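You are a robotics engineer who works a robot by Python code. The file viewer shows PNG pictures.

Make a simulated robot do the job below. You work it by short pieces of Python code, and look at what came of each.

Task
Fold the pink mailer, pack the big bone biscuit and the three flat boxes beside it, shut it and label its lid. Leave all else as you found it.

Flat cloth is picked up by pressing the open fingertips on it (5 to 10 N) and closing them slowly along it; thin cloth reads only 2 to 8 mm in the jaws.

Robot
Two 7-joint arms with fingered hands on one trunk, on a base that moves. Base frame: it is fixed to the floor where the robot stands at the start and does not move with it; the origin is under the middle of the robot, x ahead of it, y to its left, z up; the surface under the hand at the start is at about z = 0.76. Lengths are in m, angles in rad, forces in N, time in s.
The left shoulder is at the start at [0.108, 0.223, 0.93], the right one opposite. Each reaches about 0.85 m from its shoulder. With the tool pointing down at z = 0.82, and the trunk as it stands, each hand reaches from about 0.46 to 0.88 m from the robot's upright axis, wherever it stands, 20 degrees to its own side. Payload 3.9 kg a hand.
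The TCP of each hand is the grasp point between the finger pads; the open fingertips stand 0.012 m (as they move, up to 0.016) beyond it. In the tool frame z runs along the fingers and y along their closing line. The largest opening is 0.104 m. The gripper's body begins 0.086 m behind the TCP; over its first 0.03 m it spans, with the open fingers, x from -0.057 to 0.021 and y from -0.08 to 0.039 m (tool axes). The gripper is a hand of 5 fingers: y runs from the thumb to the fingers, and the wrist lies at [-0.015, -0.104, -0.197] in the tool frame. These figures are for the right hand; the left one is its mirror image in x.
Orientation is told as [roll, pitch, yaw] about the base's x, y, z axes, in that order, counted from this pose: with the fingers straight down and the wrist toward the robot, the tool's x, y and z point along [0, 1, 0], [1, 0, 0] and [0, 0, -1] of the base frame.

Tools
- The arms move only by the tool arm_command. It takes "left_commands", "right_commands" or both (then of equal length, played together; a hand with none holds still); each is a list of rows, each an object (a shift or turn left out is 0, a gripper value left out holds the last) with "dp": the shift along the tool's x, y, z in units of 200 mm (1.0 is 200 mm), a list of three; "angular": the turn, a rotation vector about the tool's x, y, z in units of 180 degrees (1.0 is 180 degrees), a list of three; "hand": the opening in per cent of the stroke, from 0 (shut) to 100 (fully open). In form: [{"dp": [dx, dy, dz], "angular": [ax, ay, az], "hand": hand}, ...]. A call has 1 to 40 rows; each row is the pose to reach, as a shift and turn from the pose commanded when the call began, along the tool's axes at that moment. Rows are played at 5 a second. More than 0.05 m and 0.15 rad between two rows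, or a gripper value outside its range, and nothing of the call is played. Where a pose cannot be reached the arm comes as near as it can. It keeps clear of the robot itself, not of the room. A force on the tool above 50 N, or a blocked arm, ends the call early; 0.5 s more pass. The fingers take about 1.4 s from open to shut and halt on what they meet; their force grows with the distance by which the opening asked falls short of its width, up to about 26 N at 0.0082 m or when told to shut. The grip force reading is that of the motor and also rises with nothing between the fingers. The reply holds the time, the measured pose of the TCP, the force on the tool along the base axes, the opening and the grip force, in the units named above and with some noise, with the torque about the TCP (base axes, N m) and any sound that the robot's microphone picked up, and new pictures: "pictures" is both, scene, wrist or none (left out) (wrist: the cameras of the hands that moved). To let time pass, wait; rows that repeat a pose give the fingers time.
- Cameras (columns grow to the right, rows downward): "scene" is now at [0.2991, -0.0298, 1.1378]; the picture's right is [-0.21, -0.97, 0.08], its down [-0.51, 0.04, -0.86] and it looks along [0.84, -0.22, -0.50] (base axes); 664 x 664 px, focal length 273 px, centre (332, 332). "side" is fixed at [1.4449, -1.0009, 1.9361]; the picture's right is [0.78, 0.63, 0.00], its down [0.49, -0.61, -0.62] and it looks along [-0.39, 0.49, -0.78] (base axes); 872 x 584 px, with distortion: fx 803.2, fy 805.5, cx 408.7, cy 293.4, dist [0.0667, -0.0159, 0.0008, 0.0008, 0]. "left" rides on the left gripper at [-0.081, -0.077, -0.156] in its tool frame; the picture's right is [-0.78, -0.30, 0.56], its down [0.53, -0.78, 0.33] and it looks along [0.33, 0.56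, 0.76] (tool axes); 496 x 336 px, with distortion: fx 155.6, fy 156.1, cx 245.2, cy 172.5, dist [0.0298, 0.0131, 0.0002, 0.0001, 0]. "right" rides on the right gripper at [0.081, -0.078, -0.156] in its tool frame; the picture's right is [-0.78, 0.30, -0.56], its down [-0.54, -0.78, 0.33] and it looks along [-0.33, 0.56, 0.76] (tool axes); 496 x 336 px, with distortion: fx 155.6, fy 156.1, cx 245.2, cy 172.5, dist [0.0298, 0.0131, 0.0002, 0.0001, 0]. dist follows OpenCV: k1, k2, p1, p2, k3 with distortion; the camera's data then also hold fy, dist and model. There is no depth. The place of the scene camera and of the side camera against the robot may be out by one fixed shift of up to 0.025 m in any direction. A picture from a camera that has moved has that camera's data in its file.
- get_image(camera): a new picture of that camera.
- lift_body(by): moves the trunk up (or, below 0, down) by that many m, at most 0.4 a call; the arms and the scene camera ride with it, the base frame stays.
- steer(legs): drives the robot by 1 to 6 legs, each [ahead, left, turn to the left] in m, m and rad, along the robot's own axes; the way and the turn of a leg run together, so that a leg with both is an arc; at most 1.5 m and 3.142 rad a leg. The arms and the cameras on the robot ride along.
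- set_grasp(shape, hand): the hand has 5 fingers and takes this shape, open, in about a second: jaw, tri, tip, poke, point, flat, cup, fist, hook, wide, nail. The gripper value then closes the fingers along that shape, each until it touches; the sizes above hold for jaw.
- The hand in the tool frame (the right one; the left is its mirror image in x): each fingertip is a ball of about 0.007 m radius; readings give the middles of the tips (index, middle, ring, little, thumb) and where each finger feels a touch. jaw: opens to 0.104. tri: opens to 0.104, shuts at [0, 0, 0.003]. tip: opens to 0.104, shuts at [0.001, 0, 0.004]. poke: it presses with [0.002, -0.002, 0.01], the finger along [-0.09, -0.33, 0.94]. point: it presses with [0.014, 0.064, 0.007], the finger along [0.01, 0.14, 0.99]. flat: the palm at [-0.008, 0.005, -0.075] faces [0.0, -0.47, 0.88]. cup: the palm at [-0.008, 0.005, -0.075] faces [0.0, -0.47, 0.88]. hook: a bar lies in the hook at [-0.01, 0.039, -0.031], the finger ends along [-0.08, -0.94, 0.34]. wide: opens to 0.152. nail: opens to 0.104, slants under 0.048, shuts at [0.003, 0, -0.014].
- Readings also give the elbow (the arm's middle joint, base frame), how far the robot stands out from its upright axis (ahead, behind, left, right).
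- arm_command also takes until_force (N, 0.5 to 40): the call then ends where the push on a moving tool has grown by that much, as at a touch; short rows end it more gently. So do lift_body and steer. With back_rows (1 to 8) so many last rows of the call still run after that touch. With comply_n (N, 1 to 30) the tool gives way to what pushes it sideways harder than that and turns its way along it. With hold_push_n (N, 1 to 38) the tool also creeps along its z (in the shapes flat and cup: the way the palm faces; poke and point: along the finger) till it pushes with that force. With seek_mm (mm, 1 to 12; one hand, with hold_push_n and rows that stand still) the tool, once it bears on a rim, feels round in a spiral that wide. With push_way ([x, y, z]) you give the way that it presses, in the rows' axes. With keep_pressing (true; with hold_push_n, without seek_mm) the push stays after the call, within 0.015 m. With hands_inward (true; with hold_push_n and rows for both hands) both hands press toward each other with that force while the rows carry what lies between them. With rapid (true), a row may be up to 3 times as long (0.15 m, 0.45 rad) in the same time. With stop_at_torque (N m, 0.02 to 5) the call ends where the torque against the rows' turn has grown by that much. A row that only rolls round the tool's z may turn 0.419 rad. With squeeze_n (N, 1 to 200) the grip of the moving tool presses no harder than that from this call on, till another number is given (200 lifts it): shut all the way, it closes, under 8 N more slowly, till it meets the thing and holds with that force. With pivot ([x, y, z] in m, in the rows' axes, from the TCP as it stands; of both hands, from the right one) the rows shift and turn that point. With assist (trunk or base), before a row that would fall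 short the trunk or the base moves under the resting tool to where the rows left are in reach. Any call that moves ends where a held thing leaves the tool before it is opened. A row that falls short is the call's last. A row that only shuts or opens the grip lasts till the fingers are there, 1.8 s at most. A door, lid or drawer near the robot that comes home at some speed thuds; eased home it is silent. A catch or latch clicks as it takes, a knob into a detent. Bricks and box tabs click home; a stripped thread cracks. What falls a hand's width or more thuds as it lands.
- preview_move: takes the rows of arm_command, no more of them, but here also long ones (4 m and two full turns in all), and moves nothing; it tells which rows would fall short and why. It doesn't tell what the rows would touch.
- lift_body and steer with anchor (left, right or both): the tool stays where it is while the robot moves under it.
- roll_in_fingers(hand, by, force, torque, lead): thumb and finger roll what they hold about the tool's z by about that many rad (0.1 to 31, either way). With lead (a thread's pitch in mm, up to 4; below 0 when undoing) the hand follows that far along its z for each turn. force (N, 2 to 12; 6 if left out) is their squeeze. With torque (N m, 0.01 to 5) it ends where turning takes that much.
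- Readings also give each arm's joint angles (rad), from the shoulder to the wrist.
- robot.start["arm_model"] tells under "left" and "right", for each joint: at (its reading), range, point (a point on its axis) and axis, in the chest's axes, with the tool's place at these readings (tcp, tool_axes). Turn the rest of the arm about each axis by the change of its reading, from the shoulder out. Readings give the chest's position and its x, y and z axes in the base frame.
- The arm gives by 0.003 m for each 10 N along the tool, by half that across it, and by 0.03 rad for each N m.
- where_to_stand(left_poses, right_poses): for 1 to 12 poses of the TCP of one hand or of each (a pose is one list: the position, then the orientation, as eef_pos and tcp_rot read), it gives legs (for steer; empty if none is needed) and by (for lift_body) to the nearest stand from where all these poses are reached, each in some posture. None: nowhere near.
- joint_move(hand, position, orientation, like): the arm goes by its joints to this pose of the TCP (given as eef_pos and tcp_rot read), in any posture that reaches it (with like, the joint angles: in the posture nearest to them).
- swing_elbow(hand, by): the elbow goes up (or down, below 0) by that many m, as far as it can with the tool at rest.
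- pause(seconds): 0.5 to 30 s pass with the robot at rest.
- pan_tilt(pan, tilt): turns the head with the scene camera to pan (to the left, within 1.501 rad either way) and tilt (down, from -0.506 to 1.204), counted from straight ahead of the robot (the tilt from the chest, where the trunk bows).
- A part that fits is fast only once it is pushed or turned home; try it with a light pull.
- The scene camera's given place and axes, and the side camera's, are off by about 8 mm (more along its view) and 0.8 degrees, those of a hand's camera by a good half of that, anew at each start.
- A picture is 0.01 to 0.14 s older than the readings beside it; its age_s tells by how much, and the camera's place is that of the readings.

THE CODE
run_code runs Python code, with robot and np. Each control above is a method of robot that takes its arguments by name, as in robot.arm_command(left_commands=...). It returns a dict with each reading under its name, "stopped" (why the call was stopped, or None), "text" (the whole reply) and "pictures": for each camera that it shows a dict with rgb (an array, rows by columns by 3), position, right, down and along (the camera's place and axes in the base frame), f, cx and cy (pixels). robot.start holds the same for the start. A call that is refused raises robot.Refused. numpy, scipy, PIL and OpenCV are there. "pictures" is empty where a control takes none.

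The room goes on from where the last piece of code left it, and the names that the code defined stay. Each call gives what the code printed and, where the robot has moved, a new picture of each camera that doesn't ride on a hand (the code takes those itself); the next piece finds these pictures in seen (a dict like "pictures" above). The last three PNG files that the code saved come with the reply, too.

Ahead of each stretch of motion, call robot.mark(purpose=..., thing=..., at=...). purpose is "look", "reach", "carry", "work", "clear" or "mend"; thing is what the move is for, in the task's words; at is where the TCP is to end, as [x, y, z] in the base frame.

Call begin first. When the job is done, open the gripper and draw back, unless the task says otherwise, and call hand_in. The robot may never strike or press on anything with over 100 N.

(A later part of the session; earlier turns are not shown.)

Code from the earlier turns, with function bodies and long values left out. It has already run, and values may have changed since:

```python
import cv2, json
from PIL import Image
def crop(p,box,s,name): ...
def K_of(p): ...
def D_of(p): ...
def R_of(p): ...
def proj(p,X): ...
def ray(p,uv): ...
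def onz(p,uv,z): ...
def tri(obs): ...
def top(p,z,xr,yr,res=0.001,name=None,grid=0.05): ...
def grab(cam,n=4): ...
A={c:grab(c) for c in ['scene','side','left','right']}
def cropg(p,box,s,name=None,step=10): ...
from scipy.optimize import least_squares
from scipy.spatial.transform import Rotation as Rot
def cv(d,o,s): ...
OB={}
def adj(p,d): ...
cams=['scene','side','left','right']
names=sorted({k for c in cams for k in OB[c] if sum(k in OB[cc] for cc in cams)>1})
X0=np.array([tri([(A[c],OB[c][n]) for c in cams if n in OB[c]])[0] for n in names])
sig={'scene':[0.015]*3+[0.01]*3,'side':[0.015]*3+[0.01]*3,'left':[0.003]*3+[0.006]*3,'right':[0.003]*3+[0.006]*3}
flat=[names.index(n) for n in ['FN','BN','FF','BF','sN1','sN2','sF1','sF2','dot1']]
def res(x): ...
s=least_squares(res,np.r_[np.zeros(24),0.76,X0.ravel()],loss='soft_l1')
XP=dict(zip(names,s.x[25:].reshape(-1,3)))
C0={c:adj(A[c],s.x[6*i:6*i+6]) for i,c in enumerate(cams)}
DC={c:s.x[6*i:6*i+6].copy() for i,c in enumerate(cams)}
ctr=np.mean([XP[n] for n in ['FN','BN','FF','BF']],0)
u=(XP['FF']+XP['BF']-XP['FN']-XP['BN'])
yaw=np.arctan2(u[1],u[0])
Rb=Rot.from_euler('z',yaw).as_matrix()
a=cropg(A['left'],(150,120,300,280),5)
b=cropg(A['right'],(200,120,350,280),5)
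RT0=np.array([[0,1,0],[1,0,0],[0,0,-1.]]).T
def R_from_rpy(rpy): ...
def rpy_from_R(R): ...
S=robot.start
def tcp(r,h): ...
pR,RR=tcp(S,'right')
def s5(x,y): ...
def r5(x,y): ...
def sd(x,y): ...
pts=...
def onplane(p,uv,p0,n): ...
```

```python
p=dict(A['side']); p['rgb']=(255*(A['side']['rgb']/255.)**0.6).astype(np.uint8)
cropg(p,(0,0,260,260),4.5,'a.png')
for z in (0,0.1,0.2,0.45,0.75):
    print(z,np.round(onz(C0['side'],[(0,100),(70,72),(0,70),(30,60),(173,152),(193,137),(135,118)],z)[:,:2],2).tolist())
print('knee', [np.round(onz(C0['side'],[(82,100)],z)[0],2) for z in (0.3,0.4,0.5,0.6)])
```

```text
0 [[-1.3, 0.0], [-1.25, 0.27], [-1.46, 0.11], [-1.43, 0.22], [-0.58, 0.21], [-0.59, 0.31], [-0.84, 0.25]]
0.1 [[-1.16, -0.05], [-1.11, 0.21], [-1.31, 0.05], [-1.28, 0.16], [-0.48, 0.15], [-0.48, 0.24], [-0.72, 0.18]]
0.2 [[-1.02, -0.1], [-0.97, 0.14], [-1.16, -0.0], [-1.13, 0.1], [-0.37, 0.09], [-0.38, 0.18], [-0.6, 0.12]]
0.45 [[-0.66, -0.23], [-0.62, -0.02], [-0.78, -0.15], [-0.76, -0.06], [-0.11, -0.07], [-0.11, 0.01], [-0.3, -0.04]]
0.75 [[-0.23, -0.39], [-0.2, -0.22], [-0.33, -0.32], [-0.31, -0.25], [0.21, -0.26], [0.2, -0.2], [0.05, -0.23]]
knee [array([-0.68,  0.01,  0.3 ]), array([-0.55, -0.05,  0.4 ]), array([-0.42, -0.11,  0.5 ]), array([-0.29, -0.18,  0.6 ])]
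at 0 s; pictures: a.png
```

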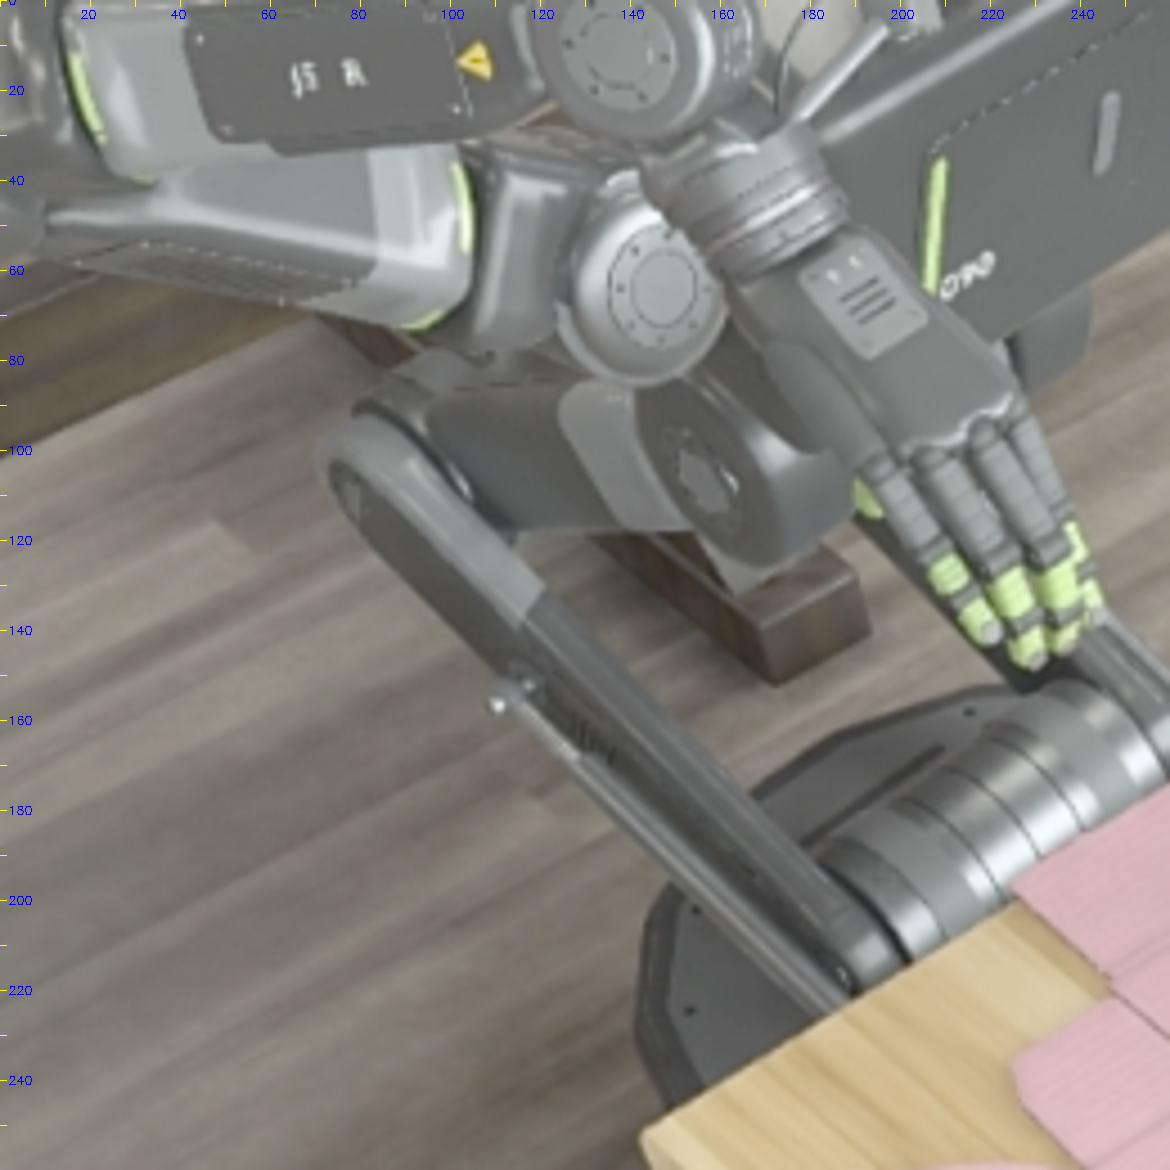

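```python
AM=robot.start['arm_model']
def rot(axis,a): return Rot.from_rotvec(np.array(axis)/np.linalg.norm(axis)*a).as_matrix()
def Rx(d): return rot([1,0,0],np.radians(d))
def Ry(d): return rot([0,1,0],np.radians(d))
def Rz(d): return rot([0,0,1],np.radians(d))
def _rod(k,a):
    K=np.array([[0,-k[2],k[1]],[k[2],0,-k[0]],[-k[1],k[0],0]]); return np.eye(3)+np.sin(a)*K+(1-np.cos(a))*K@K
MD={}
for h in ('left','right'):
    m=AM[h]; ax=np.array(m['axis'],float); ax/=np.linalg.norm(ax,axis=1)[:,None]
    Tt=np.array(m['tool_axes'],float).T; U,_,Vt=np.linalg.svd(Tt)
    MD[h]=dict(at=np.array(m['at']),rng=np.array(m['range']),pt=np.array(m['point']),ax=ax,tcp=np.array(m['tcp']),R=U@Vt)
def chest(r):
    R=np.array(r['chest axes'],float).T; U,_,Vt=np.linalg.svd(R); return np.array(r['chest position'],float),U@Vt
def fk(h,q,ch):
    m=MD[h]; R=ch[1].copy(); t=ch[0].copy(); P=[];Ax=[]
    for i in range(7):
        p=R@m['pt'][i]+t; a=R@m['ax'][i]; P.append(p);Ax.append(a)
        Q=_rod(a,q[i]-m['at'][i]); R=Q@R; t=Q@(t-p)+p
    return R@m['tcp']+t,R@m['R'],np.array(P),np.array(Ax)
def ik(h,p,R,q0,ch,it=60,mid=0.02):
    m=MD[h]; q=np.array(q0,float); lo=m['rng'][:,0]+0.02; hi=m['rng'][:,1]-0.02
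    for k in range(it):
        pp,RR_,P,Ax=fk(h,q,ch); e=np.r_[p-pp,0.25*Rot.from_matrix(R@RR_.T).as_rotvec()]
        if np.linalg.norm(e)<2e-4 and k>3: break
        J=np.vstack([np.cross(Ax,pp-P).T,0.25*Ax.T]); free=np.ones(7,bool)
        for _ in range(3):
            Jf=J*free; Ji=Jf.T@np.linalg.inv(Jf@Jf.T+1e-4*np.eye(6))
            x=(q-(lo+hi)/2)/((hi-lo)/2); g=-mid*5*x**5
            dq=Ji@e+(np.eye(7)-Ji@Jf)@(g*free)
            bad=((q<=lo)&(dq<0))|((q>=hi)&(dq>0))
            if not (bad&free).any(): break
            free&=~bad
        n=np.abs(dq).max(); q=np.clip(q+dq*min(1,0.25/max(n,1e-9)),lo,hi)
    pp,RR_,P,Ax=fk(h,q,ch)
    return q,np.linalg.norm(p-pp),np.linalg.norm(Rot.from_matrix(R@RR_.T).as_rotvec()),P
def chest_at(x,y,hd,ref=None):
    ref=ref or robot.start
    c,R=chest(ref); x0,y0,h0=ref['robot x, y, heading']; Q=rot([0,0,1],hd-h0)
    return Q@(c-[x0,y0,0])+[x,y,0],Q@R
for h in ('left','right'):
    p,R,P,_=fk(h,S[h+'_joint angles'],chest(S)); print(h,np.round(p,4),np.round(rpy_from_R(R),3),np.round(P[[1,3,5]],3).tolist())
class Fr:
    def __init__(s,c,yaw): s.c=np.array(c,float); s.yaw=yaw; s.R=rot([0,0,1],yaw)
    def w(s,x): return s.c+np.array(x,float)@s.R.T
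    def l(s,x): return (np.array(x,float)-s.c)@s.R
    def ori(s,yaw=0,pitch=0,roll=0):
        # yaw about z (deg, left +), pitch: fingers swing up/forward (+), roll about the hand's forward axis
        return s.R@Rz(yaw)@Rx(roll)@Ry(-pitch)@RT0
B0=Fr(ctr,yaw); B1=Fr(B0.w([-0.19,-0.05,0]),yaw)
print(B1.c)
def mir(h,x):
    x=np.array(x,float).copy()
    if h=='left': x[...,0]*=-1
    return x
PT=np.array([0.014,0.063,0.0])   # middle of the index tip in the shape point
def at(h,pt,X,R): return (np.array(X)-R@mir(h,pt),R)
TH=np.array([0,-0.06,0.002]); IX=np.array([-0.003,0.059,0.004])
tests=[('right','drag0',B0.w([0.0,0,0.01]),B0.ori(20)),('right','hold',B1.w([0.0,0,0.01]),B1.ori(20)),
('left','under',*at('left',PT,B1.w([-0.103,0.135,-0.025]),B1.ori(-45,60))),
('left','up',*at('left',PT,B1.w([-0.103,0.06,0.055]),B1.ori(-55,40))),
('left','ear',*at('left',PT,B1.w([-0.10,0.03,0.05]),B1.ori(-40,15))),
('left','farear0',*at('left',PT,B1.w([0.17,0.10,0.05]),B1.ori(-40,0))),
('left','farear1',*at('left',PT,B1.w([0.11,0.03,0.05]),B1.ori(-40,-10))),
('left','farback',*at('left',PT,B1.w([0.18,-0.1,0.05]),B1.ori(-50,0))),
('left','hold',B1.w([0.05,0,0.01]),B1.ori(-50)),
('right','under',*at('right',PT,B1.w([-0.103,-0.135,-0.025]),B1.ori(45,60))),
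('right','side0',*at('right',PT,B1.w([-0.19,-0.04,-0.025]),B1.ori(60,60))),
('right','roll',*at('right',TH,B1.w([-0.13,0.01,0.05]),B1.ori(0,45))),
('right','pinch',B1.w([-0.118,0.01,0.035]),B1.ori(0,0)),
('left','farroll',*at('left',IX,B1.w([0.13,0.0,0.05]),B1.ori(0,-35))),
]
for d,off in [(0.66,0.0),(0.66,0.06),(0.6,0.0),(0.54,0)]:
    b=B1.w([-d,off,0]); ch=chest_at(b[0],b[1],yaw); print('d',d,off,np.round(b[:2],3))
    for h,n,p,R in tests:
        q,e,a,P=ik(h,p,R,S[h+'_joint angles'],ch,150)
        print('  ',h,n,'%.3f %.2f'%(e,a),np.round(q,2),'elb',np.round(Fr([b[0],b[1],0],yaw).l(P[3]),2),'wr',np.round(Fr([b[0],b[1],0],yaw).l(P[5]),2))
```

```text
left [0.4734 0.0546 0.8803] [ 0.001 -0.     0.   ] [[0.108, 0.223, 0.93], [0.412, 0.344, 0.956], [0.369, 0.069, 1.078]]
right [ 0.4447 -0.2917  0.9761] [-0.002 -0.001  0.   ] [[0.108, -0.224, 0.93], [0.1, -0.486, 1.127], [0.34, -0.306, 1.173]]
[ 0.50448057 -0.28042458  0.7660131 ]
d 0.66 0.0 [-0.151 -0.205]
   right drag0 0.167 0.40 [-1.13  2.55  1.45  1.42  1.26 -0.56  0.67] elb [ 0.38 -0.39  0.95] wr [ 0.61 -0.18  0.94]
   right hold 0.102 0.21 [-0.97  2.55  1.43  1.61  1.23 -1.05  1.  ] elb [ 0.38 -0.39  1.  ] wr [ 0.56 -0.14  1.  ]
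   left under 0.000 0.00 [ 0.29  0.64 -0.14  1.93 -0.97  0.45  1.66] elb [0.11 0.42 0.67] wr [0.4  0.34 0.69]
   left up 0.000 0.00 [ 1.65  1.17 -1.48  2.13  1.39 -0.15  0.  ] elb [0.25 0.52 0.89] wr [0.43 0.29 0.86]
   left ear 0.000 0.00 [ 1.63  0.86 -1.11  2.23  1.03 -1.13  0.66] elb [0.32 0.46 0.87] wr [0.42 0.19 0.96]
   left farear0 0.000 0.00 [ 1.95  0.21 -1.06  0.48  1.41 -1.24 -0.49] elb [0.43 0.28 0.95] wr [0.72 0.23 1.01]
   left farear1 0.000 0.00 [ 1.96  0.18 -1.15  0.75  1.35 -1.42 -0.16] elb [0.43 0.27 0.95] wr [0.69 0.14 1.04]
   left farback 0.041 0.06 [ 1.96 -0.12 -1.14  0.35  1.44 -1.1  -0.46] elb [0.43 0.17 0.95] wr [0.7  0.06 1.  ]
   left hold 0.000 0.00 [ 1.81  0.21 -1.17  1.03  1.35 -1.19 -0.12] elb [0.43 0.28 0.9 ] wr [0.65 0.09 0.97]
   right under 0.000 0.00 [ 0.46  0.99 -0.53  1.92  0.19  0.31  0.69] elb [ 0.14 -0.49  0.74] wr [ 0.4  -0.34  0.69]
   right side0 0.000 0.00 [-1.13  2.3   0.51  2.06 -1.67 -1.05  2.85] elb [ 0.33 -0.46  0.93] wr [ 0.37 -0.27  0.69]
   right roll 0.046 0.16 [-1.13  2.55  1.49  2.3   0.18 -1.52  1.69] elb [ 0.38 -0.39  0.95] wr [ 0.37 -0.09  0.93]
   right pinch 0.083 0.22 [-1.06  2.55  1.63  2.    1.14 -1.55  1.61] elb [ 0.38 -0.39  0.97] wr [ 0.45 -0.09  1.  ]
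   left farroll 0.069 0.10 [ 2.1  -0.16 -1.24  0.3   1.26 -1.71  0.47] elb [0.42 0.15 0.99] wr [0.69 0.04 1.06]
d 0.66 0.06 [-0.144 -0.145]
   right drag0 0.136 0.32 [-1.13  2.55  1.45  1.38  1.24 -0.63  0.65] elb [ 0.38 -0.39  0.95] wr [ 0.61 -0.19  0.94]
   right hold 0.037 0.07 [-0.97  2.55  1.37  1.61  1.29 -0.99  0.86] elb [ 0.38 -0.39  0.99] wr [ 0.56 -0.15  0.98]
   left under 0.000 0.00 [ 0.37  0.62 -0.33  1.98 -1.14  0.28  1.77] elb [0.13 0.41 0.66] wr [0.4  0.28 0.69]
   left up 0.000 0.00 [ 1.49  0.99 -1.29  2.15  0.82 -0.33  0.52] elb [0.29 0.49 0.85] wr [0.43 0.23 0.86]
   left ear 0.000 0.00 [ 1.69  0.67 -1.18  2.18  0.92 -1.21  0.8 ] elb [0.37 0.41 0.87] wr [0.42 0.13 0.96]
   left farear0 0.000 0.00 [ 1.96  0.09 -1.08  0.43  1.38 -1.21 -0.42] elb [0.43 0.24 0.95] wr [0.72 0.17 1.01]
   left farear1 0.000 0.00 [ 1.99  0.02 -1.16  0.61  1.33 -1.39 -0.13] elb [0.43 0.21 0.96] wr [0.69 0.08 1.04]
   left farback 0.067 0.04 [ 1.95 -0.23 -1.14  0.3   1.38 -1.08 -0.4 ] elb [0.42 0.13 0.94] wr [0.69 0.   0.98]
   left hold 0.000 0.00 [ 1.84  0.06 -1.19  0.89  1.32 -1.16 -0.09] elb [0.43 0.23 0.91] wr [0.65 0.03 0.97]
   right under 0.000 0.00 [ 0.59  1.21 -0.75  1.83  0.56  0.54  0.48] elb [ 0.15 -0.52  0.81] wr [ 0.4  -0.4   0.69]
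   right side0 0.000 0.00 [ 0.17  0.55  0.01  2.01  2.1  -0.82 -1.41] elb [ 0.07 -0.39  0.65] wr [ 0.37 -0.34  0.69]
   right roll 0.012 0.04 [-1.13  2.55  1.47  2.32  0.17 -1.66  1.68] elb [ 0.38 -0.39  0.95] wr [ 0.36 -0.09  0.93]
   right pinch 0.029 0.07 [-0.93  2.55  1.5   2.02  1.17 -1.47  1.53] elb [ 0.37 -0.39  1.01] wr [ 0.44 -0.09  1.01]
   left farroll 0.085 0.12 [ 2.09 -0.24 -1.23  0.3   1.25 -1.69  0.55] elb [0.41 0.13 0.99] wr [ 0.67 -0.01  1.06]
d 0.6 0.0 [-0.092 -0.212]
   right drag0 0.136 0.33 [-1.13  2.55  1.47  1.54  1.14 -0.68  0.83] elb [ 0.38 -0.39  0.95] wr [ 0.58 -0.16  0.94]
   right hold 0.072 0.15 [-0.95  2.55  1.43  1.81  1.19 -1.12  1.13] elb [ 0.38 -0.39  1.  ] wr [ 0.51 -0.11  0.99]
   left under 0.000 0.00 [ 0.66  1.27 -1.03  2.1  -2.05 -0.53  2.98] elb [0.15 0.53 0.83] wr [0.34 0.34 0.69]
   left up 0.000 0.00 [ 1.4   1.29 -1.25  2.34  0.97 -0.21  0.38] elb [0.2  0.54 0.88] wr [0.37 0.29 0.86]
   left ear 0.000 0.00 [ 1.62  0.92 -1.09  2.44  0.99 -1.21  0.81] elb [0.31 0.48 0.87] wr [0.36 0.19 0.96]
   left farear0 0.000 0.00 [ 1.84  0.47 -1.09  1.07  1.38 -1.28 -0.16] elb [0.4  0.36 0.91] wr [0.66 0.23 1.01]
   left farear1 0.000 0.00 [ 1.9   0.36 -1.15  1.2   1.35 -1.48  0.1 ] elb [0.42 0.33 0.93] wr [0.63 0.14 1.04]
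   left farback 0.000 0.00 [ 1.96 -0.09 -1.11  0.46  1.4  -1.2  -0.37] elb [0.43 0.18 0.95] wr [0.69 0.05 1.01]
   left hold 0.000 0.00 [ 1.77  0.35 -1.19  1.39  1.29 -1.22  0.11] elb [0.42 0.32 0.89] wr [0.59 0.09 0.97]
   right under 0.000 0.00 [ 0.25  1.12 -0.49  2.09  0.61  0.37  0.25] elb [ 0.1  -0.51  0.78] wr [ 0.34 -0.34  0.69]
   right side0 0.000 0.00 [ 0.55  1.15 -0.96  2.22  0.66  0.38  0.1 ] elb [ 0.14 -0.51  0.79] wr [ 0.31 -0.27  0.69]
   right roll 0.050 0.18 [-1.13  2.55  1.5   2.47  0.19 -1.67  1.71] elb [ 0.38 -0.39  0.95] wr [ 0.32 -0.09  0.93]
   right pinch 0.079 0.23 [-0.81  2.55  1.4   2.17  1.28 -1.44  1.83] elb [ 0.36 -0.39  1.04] wr [ 0.4  -0.09  1.  ]
   left farroll 0.024 0.04 [ 2.12 -0.19 -1.27  0.3   1.34 -1.77  0.5 ] elb [0.42 0.15 1.  ] wr [0.68 0.02 1.07]
d 0.54 0 [-0.032 -0.219]
   right drag0 0.194 0.37 [-0.98  2.55  1.45  1.43  1.2  -0.99  1.  ] elb [ 0.38 -0.39  0.99] wr [ 0.6  -0.18  1.01]
   right hold 0.050 0.11 [-0.93  2.55  1.42  2.    1.16 -1.2   1.28] elb [ 0.37 -0.39  1.01] wr [ 0.45 -0.1   0.99]
   left under 0.000 0.00 [ 0.42  1.37 -0.95  2.24 -2.02 -0.64  2.84] elb [0.12 0.54 0.85] wr [0.28 0.34 0.69]
   left up 0.007 0.02 [ 1.22  1.4  -1.14  2.49  0.74 -0.18  0.57] elb [0.17 0.55 0.89] wr [0.33 0.29 0.86]
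   left ear 0.025 0.08 [ 1.92  0.96 -1.34  2.49  1.12 -1.13  0.93] elb [0.31 0.48 0.93] wr [0.34 0.18 0.98]
   left farear0 0.000 0.00 [ 1.79  0.63 -1.08  1.43  1.37 -1.31  0.04] elb [0.38 0.4  0.9 ] wr [0.6  0.23 1.01]
   left farear1 0.000 0.00 [ 1.87  0.48 -1.14  1.52  1.36 -1.52  0.29] elb [0.4  0.36 0.92] wr [0.57 0.14 1.04]
   left farback 0.000 0.00 [ 1.88  0.14 -1.16  1.05  1.33 -1.25 -0.01] elb [0.43 0.25 0.92] wr [0.63 0.05 1.01]
   left hold 0.000 0.00 [ 1.75  0.44 -1.2   1.67  1.24 -1.26  0.31] elb [0.41 0.35 0.88] wr [0.53 0.09 0.97]
   right under 0.000 0.00 [-0.15  0.42  0.21  2.23  2.02 -0.68 -1.44] elb [-0.02 -0.36  0.66] wr [ 0.28 -0.34  0.69]
   right side0 0.000 0.00 [-0.23  0.4   0.02  2.35  1.93 -0.78 -1.47] elb [-0.05 -0.35  0.67] wr [ 0.25 -0.27  0.69]
   right roll 0.120 0.19 [-1.13  2.55  1.78  2.49  0.55 -1.99  1.63] elb [ 0.38 -0.39  0.96] wr [ 0.3  -0.1   0.99]
   right pinch 0.061 0.16 [-0.68  2.55  1.33  2.37  1.3  -1.31  1.9 ] elb [ 0.35 -0.39  1.07] wr [ 0.34 -0.09  1.  ]
   left farroll 0.000 0.00 [ 2.07 -0.04 -1.25  0.71  1.4  -1.86  0.74] elb [0.43 0.19 0.98] wr [0.65 0.01 1.07]
at 0 s; pictures: none, as the robot has not moved
```

```python
from scipy.spatial.transform import Slerp
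from scipy.ndimage import uniform_filter1d
ST=dict(robot.start); CMD={'left':None,'right':None}
def upd(r):
    for k,v in r.items():
        if k not in ('pictures',): ST[k]=v
    return r
def cur(h): return CMD[h] if CMD[h] is not None else tcp(ST,h)
def ang(R1,R2): return np.linalg.norm(Rot.from_matrix(R1.T@R2).as_rotvec())
def W(p,R,g=None,v=0.04,w=0.13): return dict(p=np.array(p,float),R=R,g=g,v=v,w=w)
def plan(h,wps,smooth=1.5,start=None,g0=None,n=None):
    p0,R0=start or cur(h)
    if g0 is None: g0=GR[h]
    ts=[0.];ps=[p0];Rs=[R0];gs=[g0]
    for w in wps:
        g=gs[-1] if w['g'] is None else w['g']
        dt=max(np.linalg.norm(w['p']-ps[-1])/w['v'],ang(Rs[-1],w['R'])/w['w'],abs(g-gs[-1])/15.,w.get('t',1e-3))
        ts.append(ts[-1]+dt);ps.append(w['p']);Rs.append(w['R']);gs.append(g)
    T=ts[-1]; N=n or max(1,int(np.ceil(T+smooth-1e-6))); sub=20
    k=(N-smooth)/T if N>smooth else 1; 
    if N<=smooth: smooth=0;k=N/T
    ts=np.array(ts)*k+smooth/2
    tt=np.arange(0,N*sub+1)/sub; tc=np.clip(tt,ts[0],ts[-1])
    P=np.stack([np.interp(tc,ts,np.array(ps)[:,i]) for i in range(3)],1); G=np.interp(tc,ts,gs)
    Q=Slerp(ts,Rot.from_matrix(np.array(Rs)))(tc).as_quat()
    for i in range(1,len(Q)):
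        if Q[i]@Q[i-1]<0: Q[i]*=-1
    if smooth>0:
        m=int(smooth*sub)|1; P=uniform_filter1d(P,m,axis=0,mode='nearest'); Q=uniform_filter1d(Q,m,axis=0,mode='nearest'); G=uniform_filter1d(G,m,mode='nearest')
    out=[(P[i*sub],Rot.from_quat(Q[i*sub]).as_matrix(),float(G[i*sub])) for i in range(1,N+1)]
    out[-1]=(ps[-1],Rs[-1],gs[-1]); return out
GR={'left':100.,'right':100.}
def torows(h,path,start=None,grip=True):
    p0,R0=start or cur(h); rows=[]
    chg=grip and any(abs(g-GR[h])>1e-6 for _,_,g in path)
    for p,R,g in path:
        d={'dp':((p-p0)@R0/0.2).tolist(),'angular':(Rot.from_matrix(R0.T@R).as_rotvec()/np.pi).tolist()}
        if chg: d['hand']=float(np.clip(g,0,100))
        rows.append(d)
    return rows
def brief(r,hs=('left','right')):
    upd(r)
    print('t',r.get('time'),'stopped:',r.get('stopped'))
    for h in hs:
        print(' ',h,np.round(r[h+'_eef_pos'],4),np.round(r[h+'_tcp_rot'],3),'F',r[h+'_contact_force'],'M',r[h+'_moment'],'gap',r[h+'_finger_gap'],r[h+'_finger_force'],'q',np.round(r[h+'_joint angles'],2))
    known=set(robot.start.keys())
    for ln in r['text'].split('\n'):
        if ln.split(':')[0] not in known: print('  |',ln)
def run(left=None,right=None,keepcmd=False,**kw):
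    a={};paths={'left':left,'right':right}
    n=max(len(p) for p in paths.values() if p)
    for h,p in paths.items():
        if p:
            p=list(p)+[p[-1]]*(n-len(p)); a[h+'_commands']=torows(h,p)
    r=robot.arm_command(**a,**kw)
    for h,p in paths.items():
        if p:
            if r['stopped'] is None: GR[h]=p[-1][2]
            CMD[h]=(p[-1][0],p[-1][1]) if (keepcmd and r['stopped'] is None) else None
    brief(r,[h for h in paths if paths[h]]); return r
def prev(left=None,right=None):
    a={};paths={'left':left,'right':right}; n=max(len(p) for p in paths.values() if p)
    for h,p in paths.items():
        if p: a[h+'_commands']=torows(h,list(p)+[p[-1]]*(n-len(p)))
    r=robot.preview_move(**a); print(n,'rows:',r['text']); return r
QG=np.array([1.8,0.6,-1.15,1.3,1.35,-1.2,0.0])
Rh=B0.ori(62); ph=B0.w([0.015,-0.025,0.09])
q,e,a,P=ik('right',ph,Rh,QG,chest(ST),150); print(np.round(q,2),e,a,np.round(P[[3,5]],3))
q0=np.array(ST['right_joint angles'])
for t in np.linspace(0,1,9):
    p,R,P,_=fk('right',q0+(q-q0)*t,chest(ST)); print(np.round(p,3),np.round(rpy_from_R(R),2),np.round(P[3],2))
qh=q.copy()
path=plan('right',[W(ph,Rh)]); r=prev(right=path); print(r.keys())
path=plan('right',[W(ph,Rh),W(B0.w([0.015,-0.025,0.011]),Rh),W(B1.w([0.015,-0.025,0.011]),Rh)]); r=prev(right=path)
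```

```text
[ 1.94  0.63 -1.05  0.86  1.67 -1.49 -0.73] 6.834600198194779e-06 5.6808260762080096e-05 [[ 0.383 -0.402  0.943]
 [ 0.664 -0.373  1.053]]
[ 0.445 -0.292  0.976] [-0. -0.  0.] [ 0.1  -0.49  1.13]
[ 0.462 -0.371  0.996] [ 0.12 -0.08 -0.05] [ 0.08 -0.52  1.07]
[ 0.479 -0.436  0.982] [ 0.24 -0.13 -0.05] [ 0.09 -0.54  1.01]
[ 0.505 -0.473  0.944] [ 0.33 -0.15  0.  ] [ 0.12 -0.55  0.95]
[ 0.545 -0.476  0.898] [ 0.37 -0.16  0.12] [ 0.16 -0.55  0.91]
[ 0.593 -0.446  0.86 ] [ 0.37 -0.16  0.29] [ 0.22 -0.53  0.88]
[ 0.64  -0.395  0.839] [ 0.3  -0.15  0.51] [ 0.28 -0.5   0.88]
[ 0.68  -0.335  0.837] [ 0.17 -0.1   0.74] [ 0.34 -0.45  0.9 ]
[ 0.711 -0.279  0.856] [-0.   -0.    0.97] [ 0.38 -0.4   0.94]
9 rows: every row is in reach
right fingertips at the last pose, as now bent (base frame): [[0.738, -0.228, 0.854], [0.753, -0.237, 0.853], [0.767, -0.246, 0.857], [0.778, -0.256, 0.877], [0.677, -0.328, 0.856]]
dict_keys(['stopped', 'text', 'every row is in reach', 'right fingertips at the last pose, as now bent (base frame)', 'pictures'])
16 rows: every row is in reach
right fingertips at the last pose, as now bent (base frame): [[0.544, -0.256, 0.775], [0.558, -0.265, 0.774], [0.572, -0.274, 0.778], [0.583, -0.284, 0.797], [0.482, -0.356, 0.776]]
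at 0 s; pictures: scene, side
```

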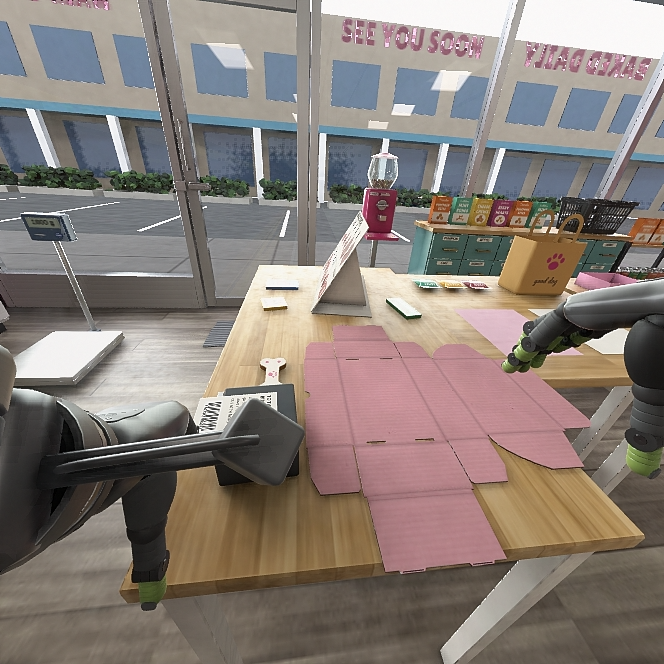

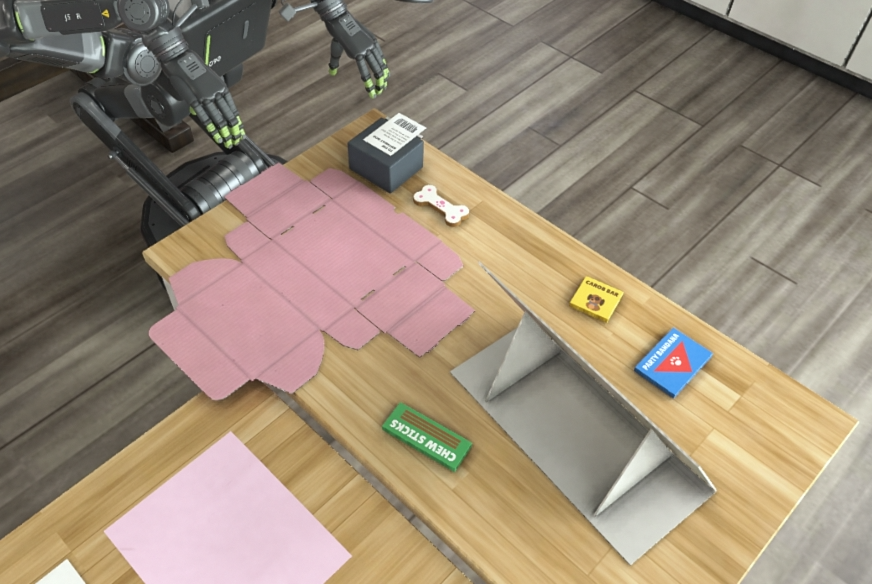

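```python
Rh=B0.ori(62,0.8)
pc=B0.w([0.015,-0.025,0.011])
robot.mark(purpose='reach',thing='pink mailer',at=pc.tolist())
r=robot.joint_move(hand='right',position=ph.tolist(),orientation=rpy_from_R(Rh).tolist(),like=qh.tolist()); brief(r,['right'])
r=run(right=plan('right',[W(pc+[0,0,0.010],Rh,v=0.03)]))
p,R=cur('right')
r=run(right=[(p,R,100.)]*5,hold_push_n=8)
print(r['text'])
```

```text
t 4.2 stopped: None
  right [ 0.7103 -0.2795  0.8555] [ 0.002 -0.018  0.968] F [-0.2, -1.1, -0.5] M [-0.02, -0.01, 0.03] gap 0.1041 0.0 q [ 1.9   0.64 -0.97  0.9   1.62 -1.51 -0.71]
t 5.3 stopped: None
  right [ 0.7135 -0.2794  0.7872] [-0.002 -0.01   0.969] F [0.3, 0.9, -0.1] M [0.0, -0.02, 0.0] gap 0.1041 0.1 q [ 1.76  0.66 -0.96  0.96  1.6  -1.41 -0.74]
  | right joints allow a turn about the tool's z of: [2.793, -0.349]
t 6.7 stopped: None
  right [ 0.7147 -0.279   0.7728] [-0.003 -0.02   0.966] F [-0.2, -1.1, 4.4] M [0.12, -0.15, -0.02] gap 0.1033 0.0 q [ 1.73  0.66 -0.95  0.97  1.6  -1.39 -0.75]
  | left_mean force: [-0.09, -0.09, 0.07]
  | right_mean force: [0.23, -0.2, 0.96]
  | right_touch: [-, [-0.0089, 0.0621, 0.0102], -, -, [-0.0004, -0.0598, 0.0083]]
  | right joints allow a turn about the tool's z of: [2.793, -0.349]
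time: 6.7
left_eef_pos: [0.4763, 0.0546, 0.8785]
left_tcp_rot: [0.001, 0.002, -0.001]
left_contact_force: [-0.3, 0.2, -0.3]
left_mean force: [-0.09, -0.09, 0.07]
left_moment: [0.01, -0.04, 0.01]
left_finger_gap: 0.1038
left_finger_force: 0.0
left_shape: jaw
left_fingertips: [[-0.0054, 0.058, 0.003], [0.0111, 0.0592, 0.0038], [0.0284, 0.0593, 0.0002], [0.0436, 0.0573, -0.0186], [0.0007, -0.0588, 0.0018]]
left_joint angles: [1.986, 0.431, -1.08, 2.147, 1.21, -2.019, 1.501]
left_elbow: [0.4113, 0.3453, 0.9601]
right_eef_pos: [0.7147, -0.279, 0.7728]
right_tcp_rot: [-0.003, -0.02, 0.966]
right_contact_force: [-0.2, -1.1, 4.4]
right_mean force: [0.23, -0.2, 0.96]
right_moment: [0.12, -0.15, -0.02]
right_finger_gap: 0.1033
right_finger_force: 0.0
right_shape: jaw
right_fingertips: [[0.0061, 0.0581, 0.0029], [-0.0105, 0.0588, 0.0043], [-0.0285, 0.0586, 0.0003], [-0.0431, 0.0563, -0.0187], [0.0001, -0.0597, 0.0019]]
right_touch: [-, [-0.0089, 0.0621, 0.0102], -, -, [-0.0004, -0.0598, 0.0083]]
right_joint angles: [1.73, 0.665, -0.951, 0.974, 1.597, -1.386, -0.747]
right_elbow: [0.3717, -0.4109, 0.8871]
right joints allow a turn about the tool's z of: [2.793, -0.349]
trunk travel left (down, up): [-0.075, 0.316]
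robot x, y, heading: [0.0039, -0.0045, 0.003]
stands out: [0.792, 0.452, 0.415, 0.49]
chest position: [0.074, -0.0005, 0.9415]
chest axes: [[0.9365, 0.0002, -0.3506], [0.0001, 1.0, 0.0009], [0.3506, -0.0009, 0.9365]]
head pan, tilt: [-0.225, 0.182]
at 7 s; pictures: scene, side
```

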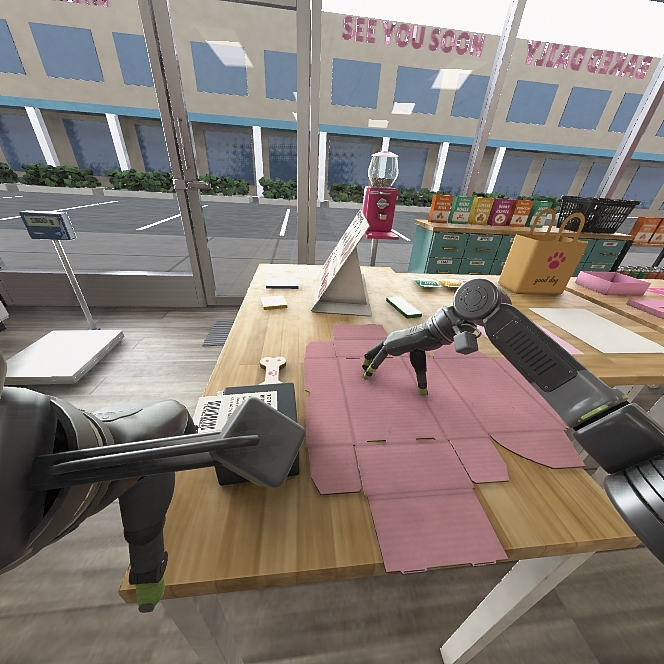

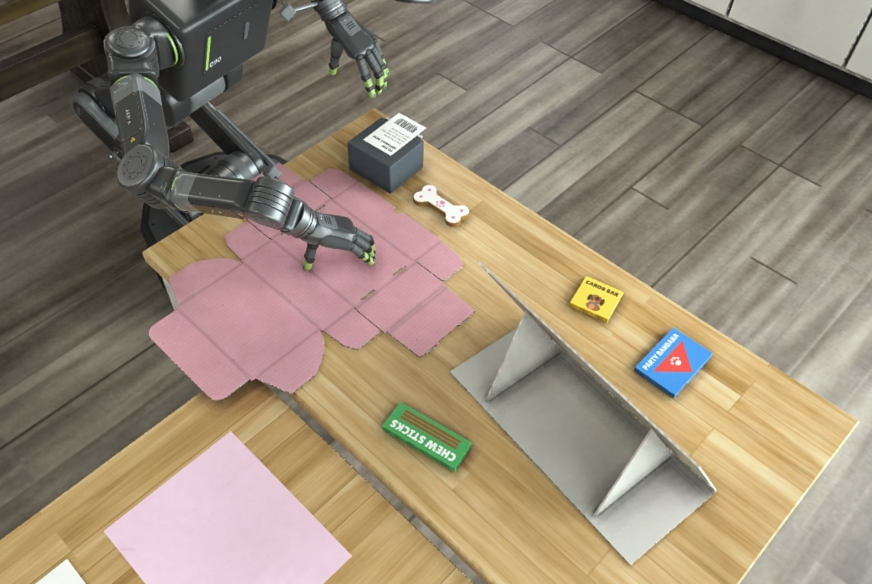

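```python
p,R=cur('right'); d=B1.c-B0.c
robot.mark(purpose='carry',thing='pink mailer',at=(p+d).tolist())
path=plan('right',[W(p+B0.R@np.array([-0.03,-0.02,0]),R,v=0.012),W(p+d,R,v=0.022)],smooth=2.5)
r=run(right=path,hold_push_n=8,keep_pressing=True)
s=grab('side',2); pp=dict(s); pp['rgb']=(255*(s['rgb']/255.)**0.6).astype(np.uint8)
cropg(pp,(0,0,260,260),4,'a.png');
```

```text
t 9.8 stopped: None
  right [ 0.5217 -0.3064  0.7722] [-0.007 -0.03   0.965] F [2.9, -0.6, 9.2] M [0.23, -0.31, -0.04] gap 0.0974 0.1 q [ 1.37  1.28 -0.78  1.88  1.78 -1.24 -0.44]
  | right_still pressing with: 8
  | right_touch: [-, [-0.0089, 0.0611, 0.0124], -, -, [-0.0002, -0.0591, 0.009]]
  | right joints allow a turn about the tool's z of: [3.142, -2.618]
at 10 s; pictures: scene, side, a.png
```

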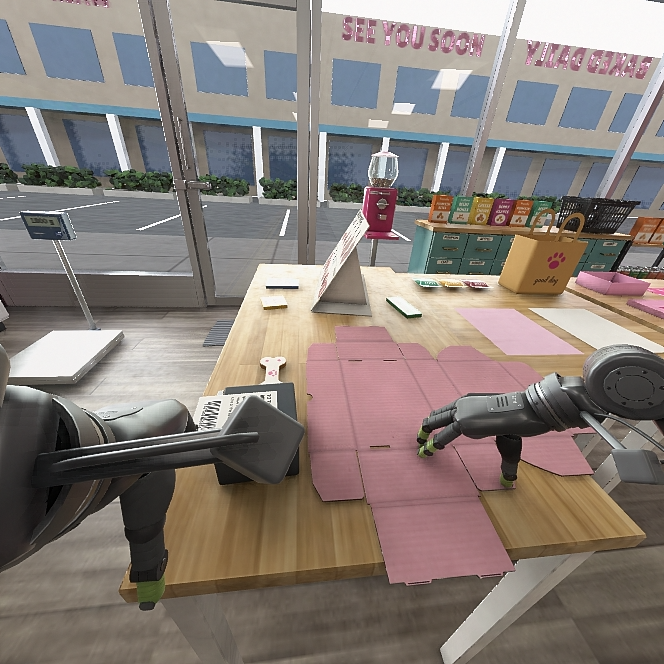

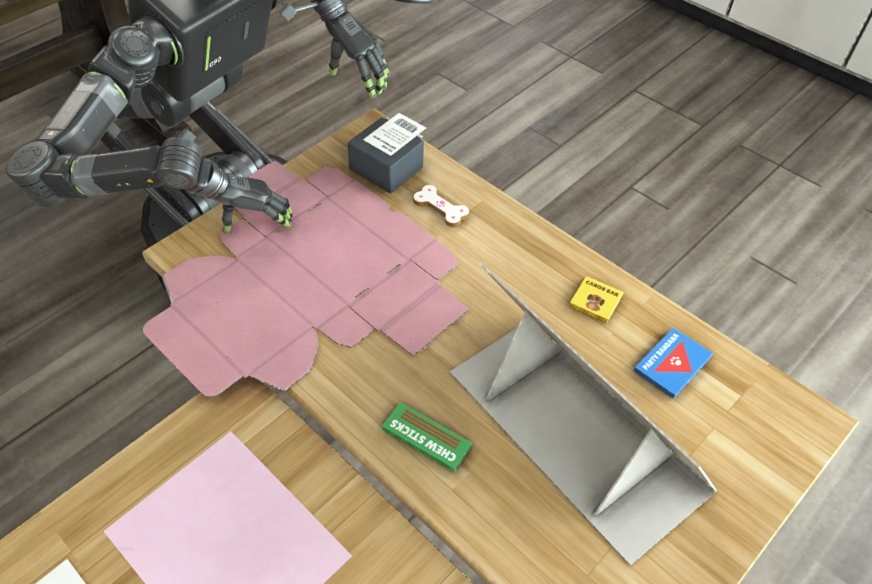

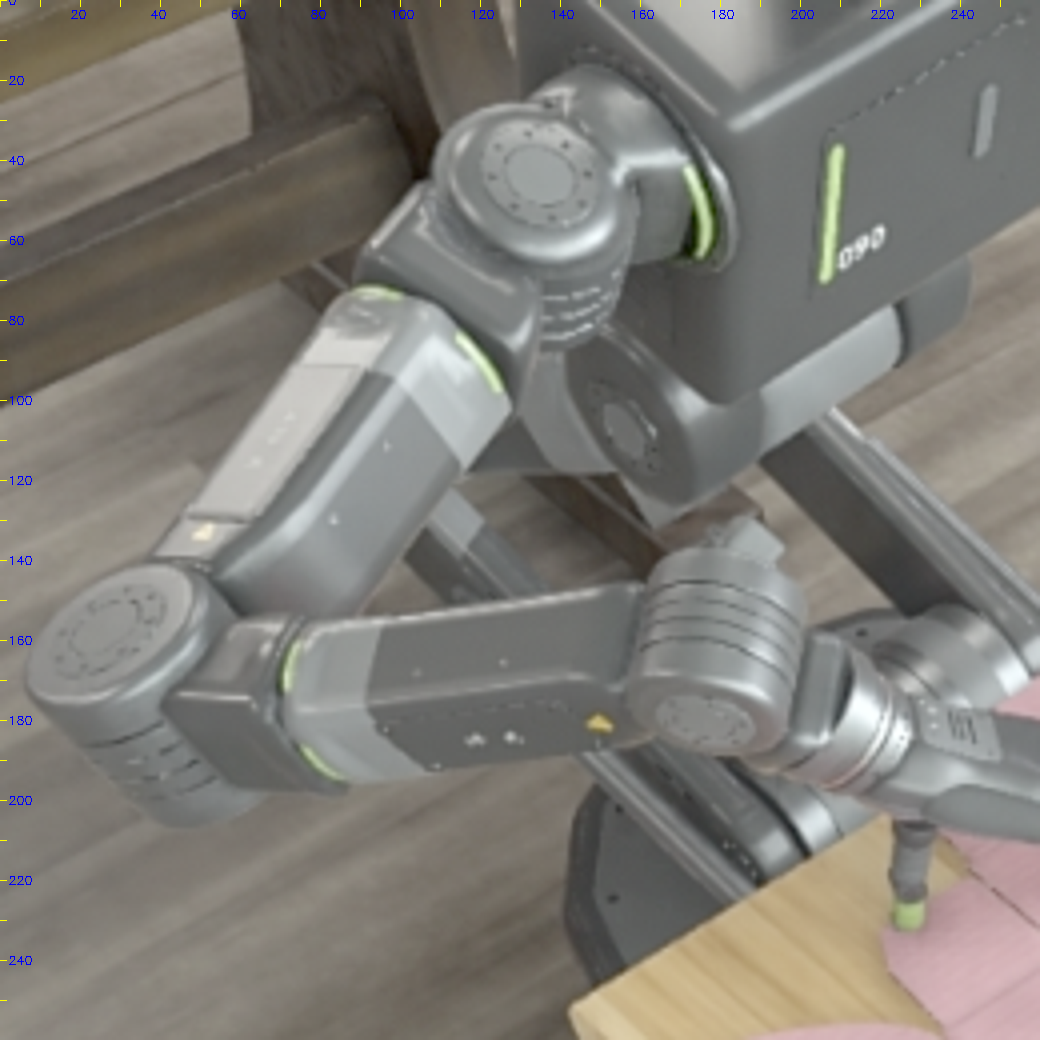

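```python
print(ST['right_fingertips'],ST['right_touch'])
def fix(p,c): return adj(p,DC[c])
s1=fix(grab('side',4),'side')
xr=(0.6,1.02);yr=(-0.66,-0.07)
t0=top(C0['side'],0.766,xr,yr,0.001,None,0); t1=top(s1,0.766,xr,yr,0.001,None,0)
def pinkness(im): im=im.astype(np.float32); return cv2.GaussianBlur(im[...,2]-im[...,1],(0,0),2)
wm=np.array([[1,0,8],[0,1,10]],np.float32)
mask=np.zeros(t0.shape[:2],np.uint8); mask[20:330,40:560]=1
cc,wm=cv2.findTransformECC(np.clip(pinkness(t0),-25,5),np.clip(pinkness(t1),-25,5),wm,cv2.MOTION_EUCLIDEAN,(3,200,1e-6),mask,1)
print(cc,wm)
c=np.array([(yr[1]-B0.c[1])/0.001,(xr[1]-B0.c[0])/0.001,1]); d=wm@c-c[:2]
dw=np.array([-d[1],-d[0],0])/1000; print('shift',dw,dw@B0.R,'turn',-np.degrees(np.arctan2(wm[1,0],wm[0,0])))
print('table behind',np.round(onz(C0['side'],[(0,32),(60,3),(0,10)],0.75),2),np.round(onz(C0['side'],[(0,32),(60,3)],0.68),2))
w=grab('right',3); cropg(w,(190,110,350,290),6,'a.png')
cropg(grab('scene',3),(400,380,560,500),8,'b.png');
```

```text
[[0.0061, 0.0581, 0.0029], [-0.0108, 0.0582, 0.0038], [-0.0285, 0.0586, 0.0003], [-0.0431, 0.0563, -0.0187], [0.0001, -0.0597, 0.0019]] [None, [-0.0089, 0.0611, 0.0124], None, None, [-0.0002, -0.0591, 0.009]]
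0.9963198704740753 [[ 9.9998325e-01 -5.7861321e-03  3.8940179e+00]
 [ 5.7861321e-03  9.9998325e-01  1.0388686e+01]]
shift [-0.01143905 -0.00203332  0.        ] [-0.01113182 -0.00332696  0.        ] turn -0.3315228
table behind [[-0.46 -0.23  0.75]
 [-0.46 -0.05  0.75]
 [-0.55 -0.17  0.75]] [[-0.58 -0.18  0.68]
 [-0.57  0.    0.68]]
at 13 s; pictures: a.png, b.png
```

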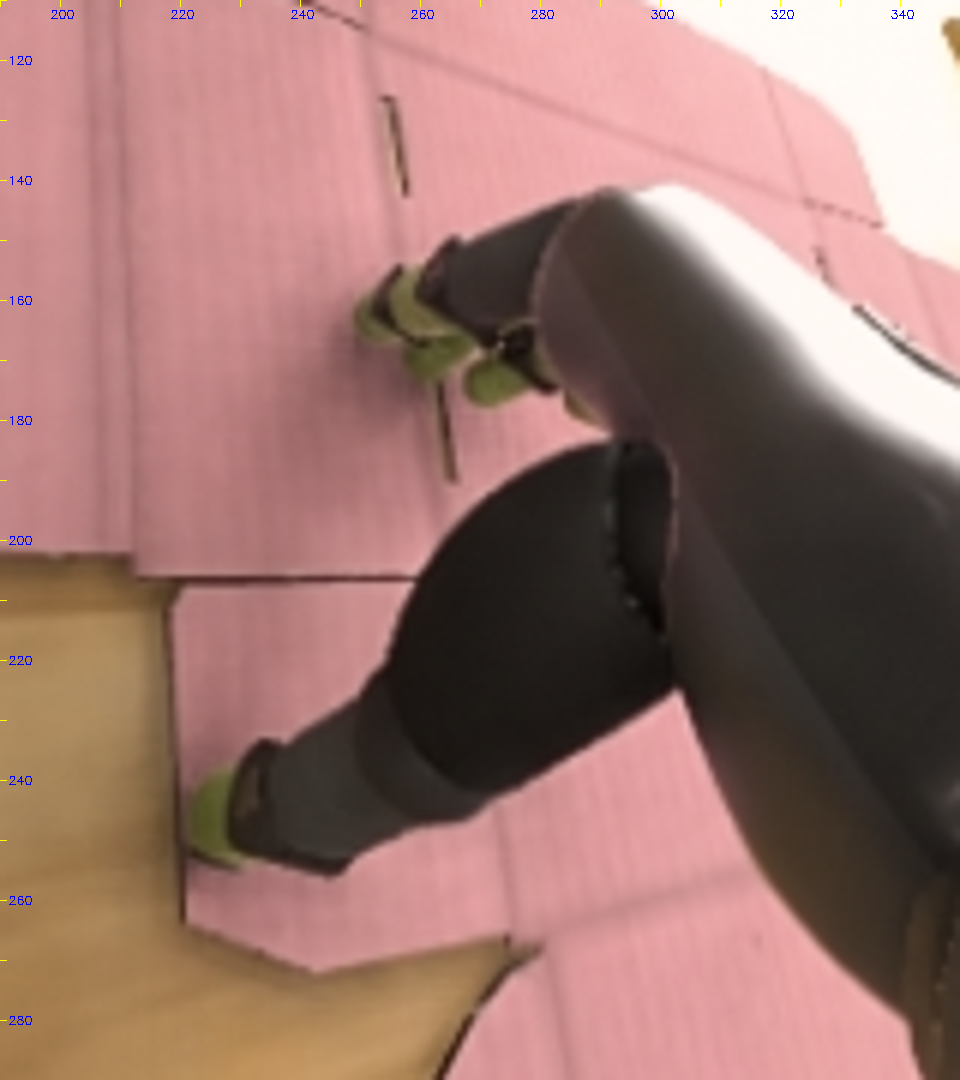

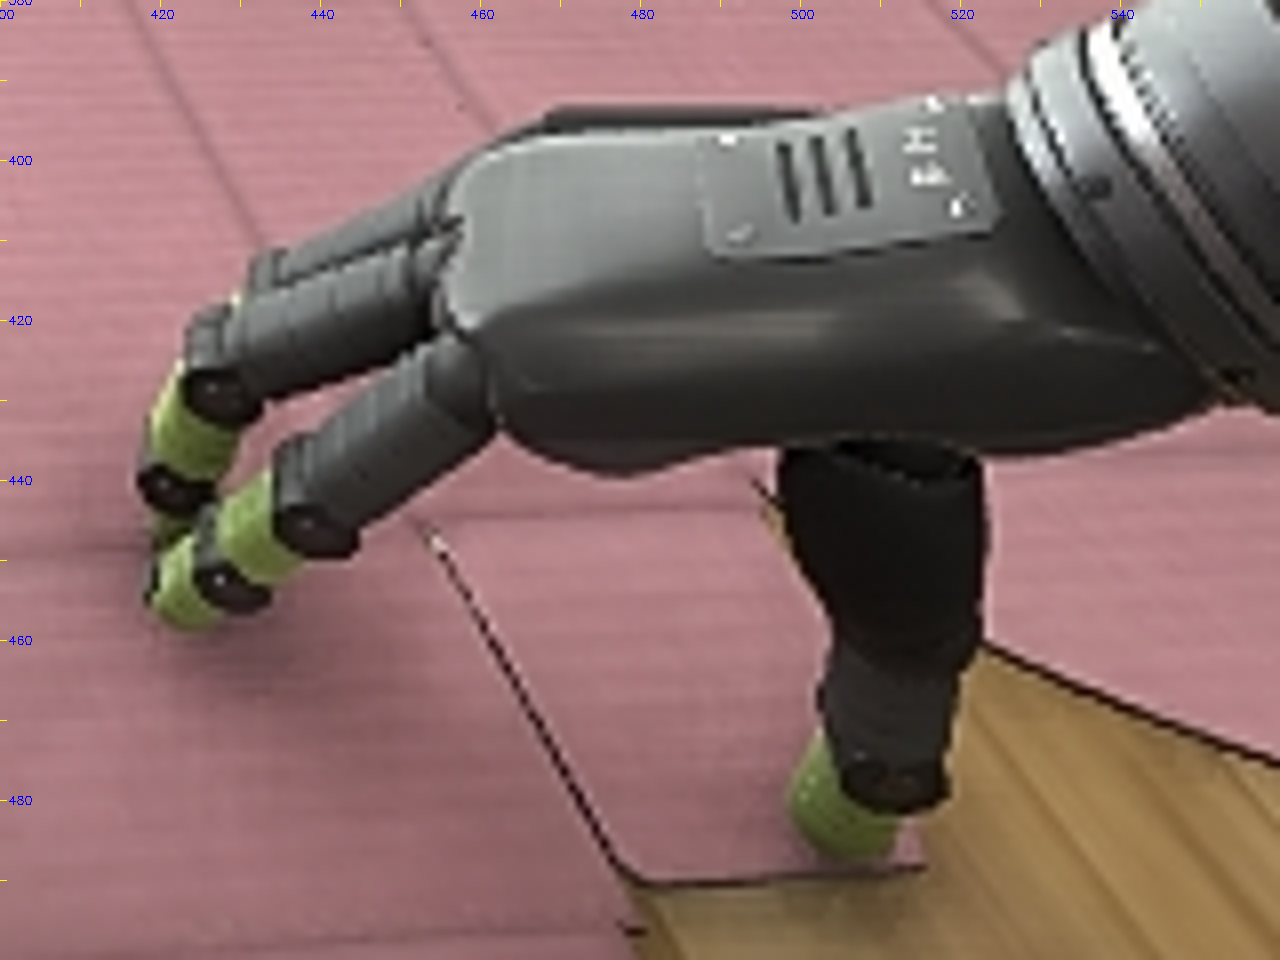

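```python
ZB=0.7635; ZT=0.761
def locate(ref,refB,new,xr,yr,box,guess=(0,0)):
    # rigid shift of the pink blank between two side pictures
    t0=top(ref,0.766,xr,yr,0.001,None,0); t1=top(new,0.766,xr,yr,0.001,None,0)
    wm=np.array([[1,0,-guess[1]*1000],[0,1,-guess[0]*1000]],np.float32)
    mask=np.zeros(t0.shape[:2],np.uint8); mask[box[0]:box[1],box[2]:box[3]]=1
    cc,wm=cv2.findTransformECC(np.clip(pinkness(t0),-25,5),np.clip(pinkness(t1),-25,5),wm,cv2.MOTION_EUCLIDEAN,(3,200,1e-6),mask,1)
    c=np.array([(yr[1]-refB.c[1])/0.001,(xr[1]-refB.c[0])/0.001,1]); d=wm@c-c[:2]
    return Fr(refB.c+np.array([-d[1],-d[0],0])/1000,refB.yaw-np.arctan2(wm[1,0],wm[0,0])),cc
B0=Fr([B0.c[0],B0.c[1],ZB],B0.yaw); B1=Fr([B1.c[0],B1.c[1],ZB],B1.yaw)
Bc=Fr(B0.c+dw,B0.yaw+np.radians(-0.33))
Rd=B0.ori(62,3.5)
pt=at('right',TH,Bc.w([-0.012,-0.07,0.007]),Rd)[0]
robot.mark(purpose='mend',thing='pink mailer',at=pt.tolist())
p,R=cur('right')
r=run(right=plan('right',[W(p+[0.01,0,0.02],Rd,v=0.02),W(pt+[-0.02,0,0.02],Rd),W(pt+[0,0,0.005],Rd,v=0.02)]))
p,R=cur('right')
r=run(right=[(p,R,100.)]*4,hold_push_n=4,keep_pressing=True)
p,R=cur('right'); dd=(B1.c-Bc.c); u=dd/np.linalg.norm(dd)
robot.mark(purpose='carry',thing='pink mailer',at=(p+dd).tolist())
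r=run(right=plan('right',[W(p+0.04*u,R,v=0.012)]),hold_push_n=4,keep_pressing=True)
s2=fix(grab('side',2),'side')
for g in ((-0.011,-0.002),(-0.05,-0.01)):
    Bn,cc=locate(C0['side'],B0,s2,(0.6,1.02),(-0.66,-0.07),(20,240,40,560),g); print(cc,Bc.l(Bn.c),np.degrees(Bn.yaw-Bc.yaw))
```

```text
t 15.0 stopped: None
  right [ 0.7001 -0.2752  0.7731] [ 0.009 -0.034  0.968] F [-0.2, 0.8, 2.4] M [-0.11, 0.09, -0.09] gap 0.1019 0.1 q [ 1.66  0.7  -0.87  1.08  1.57 -1.4  -0.7 ]
  | right_touch: [-, -, -, -, [0.0014, -0.0611, 0.0083]]
  | right joints allow a turn about the tool's z of: [2.967, -0.524]
t 16.3 stopped: None
  right [ 0.7001 -0.2755  0.773 ] [ 0.008 -0.032  0.967] F [-1.3, 0.1, 3.4] M [-0.17, 0.1, -0.06] gap 0.0988 0.0 q [ 1.66  0.7  -0.87  1.08  1.57 -1.4  -0.7 ]
  | left_mean force: [-0.15, -0.09, 0.05]
  | right_mean force: [-1.91, -0.08, 3.47]
  | right_still pressing with: 4
  | right_touch: [-, [-0.0105, 0.063, 0.0106], -, -, [-0.0006, -0.0595, 0.0062]]
  | right joints allow a turn about the tool's z of: [2.967, -0.524]
t 17.8 stopped: None
  right [ 0.6619 -0.2811  0.774 ] [ 0.004 -0.032  0.971] F [2.2, -1.3, 5.3] M [-0.28, 0.18, 0.13] gap 0.094 0.0 q [ 1.58  0.82 -0.84  1.3   1.59 -1.4  -0.61]
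  | right_still pressing with: 4
  | right_touch: [-, -, -, -, [0.0021, -0.062, 0.008]]
  | right joints allow a turn about the tool's z of: [3.316, -1.047]
0.9951634604747732 [1.81034362e-04 6.43052933e-05 0.00000000e+00] 0.037292456562515265
0.9951653397620654 [1.81384687e-04 6.40561371e-05 0.00000000e+00] 0.03723266572685121
at 18 s; pictures: scene, side
```

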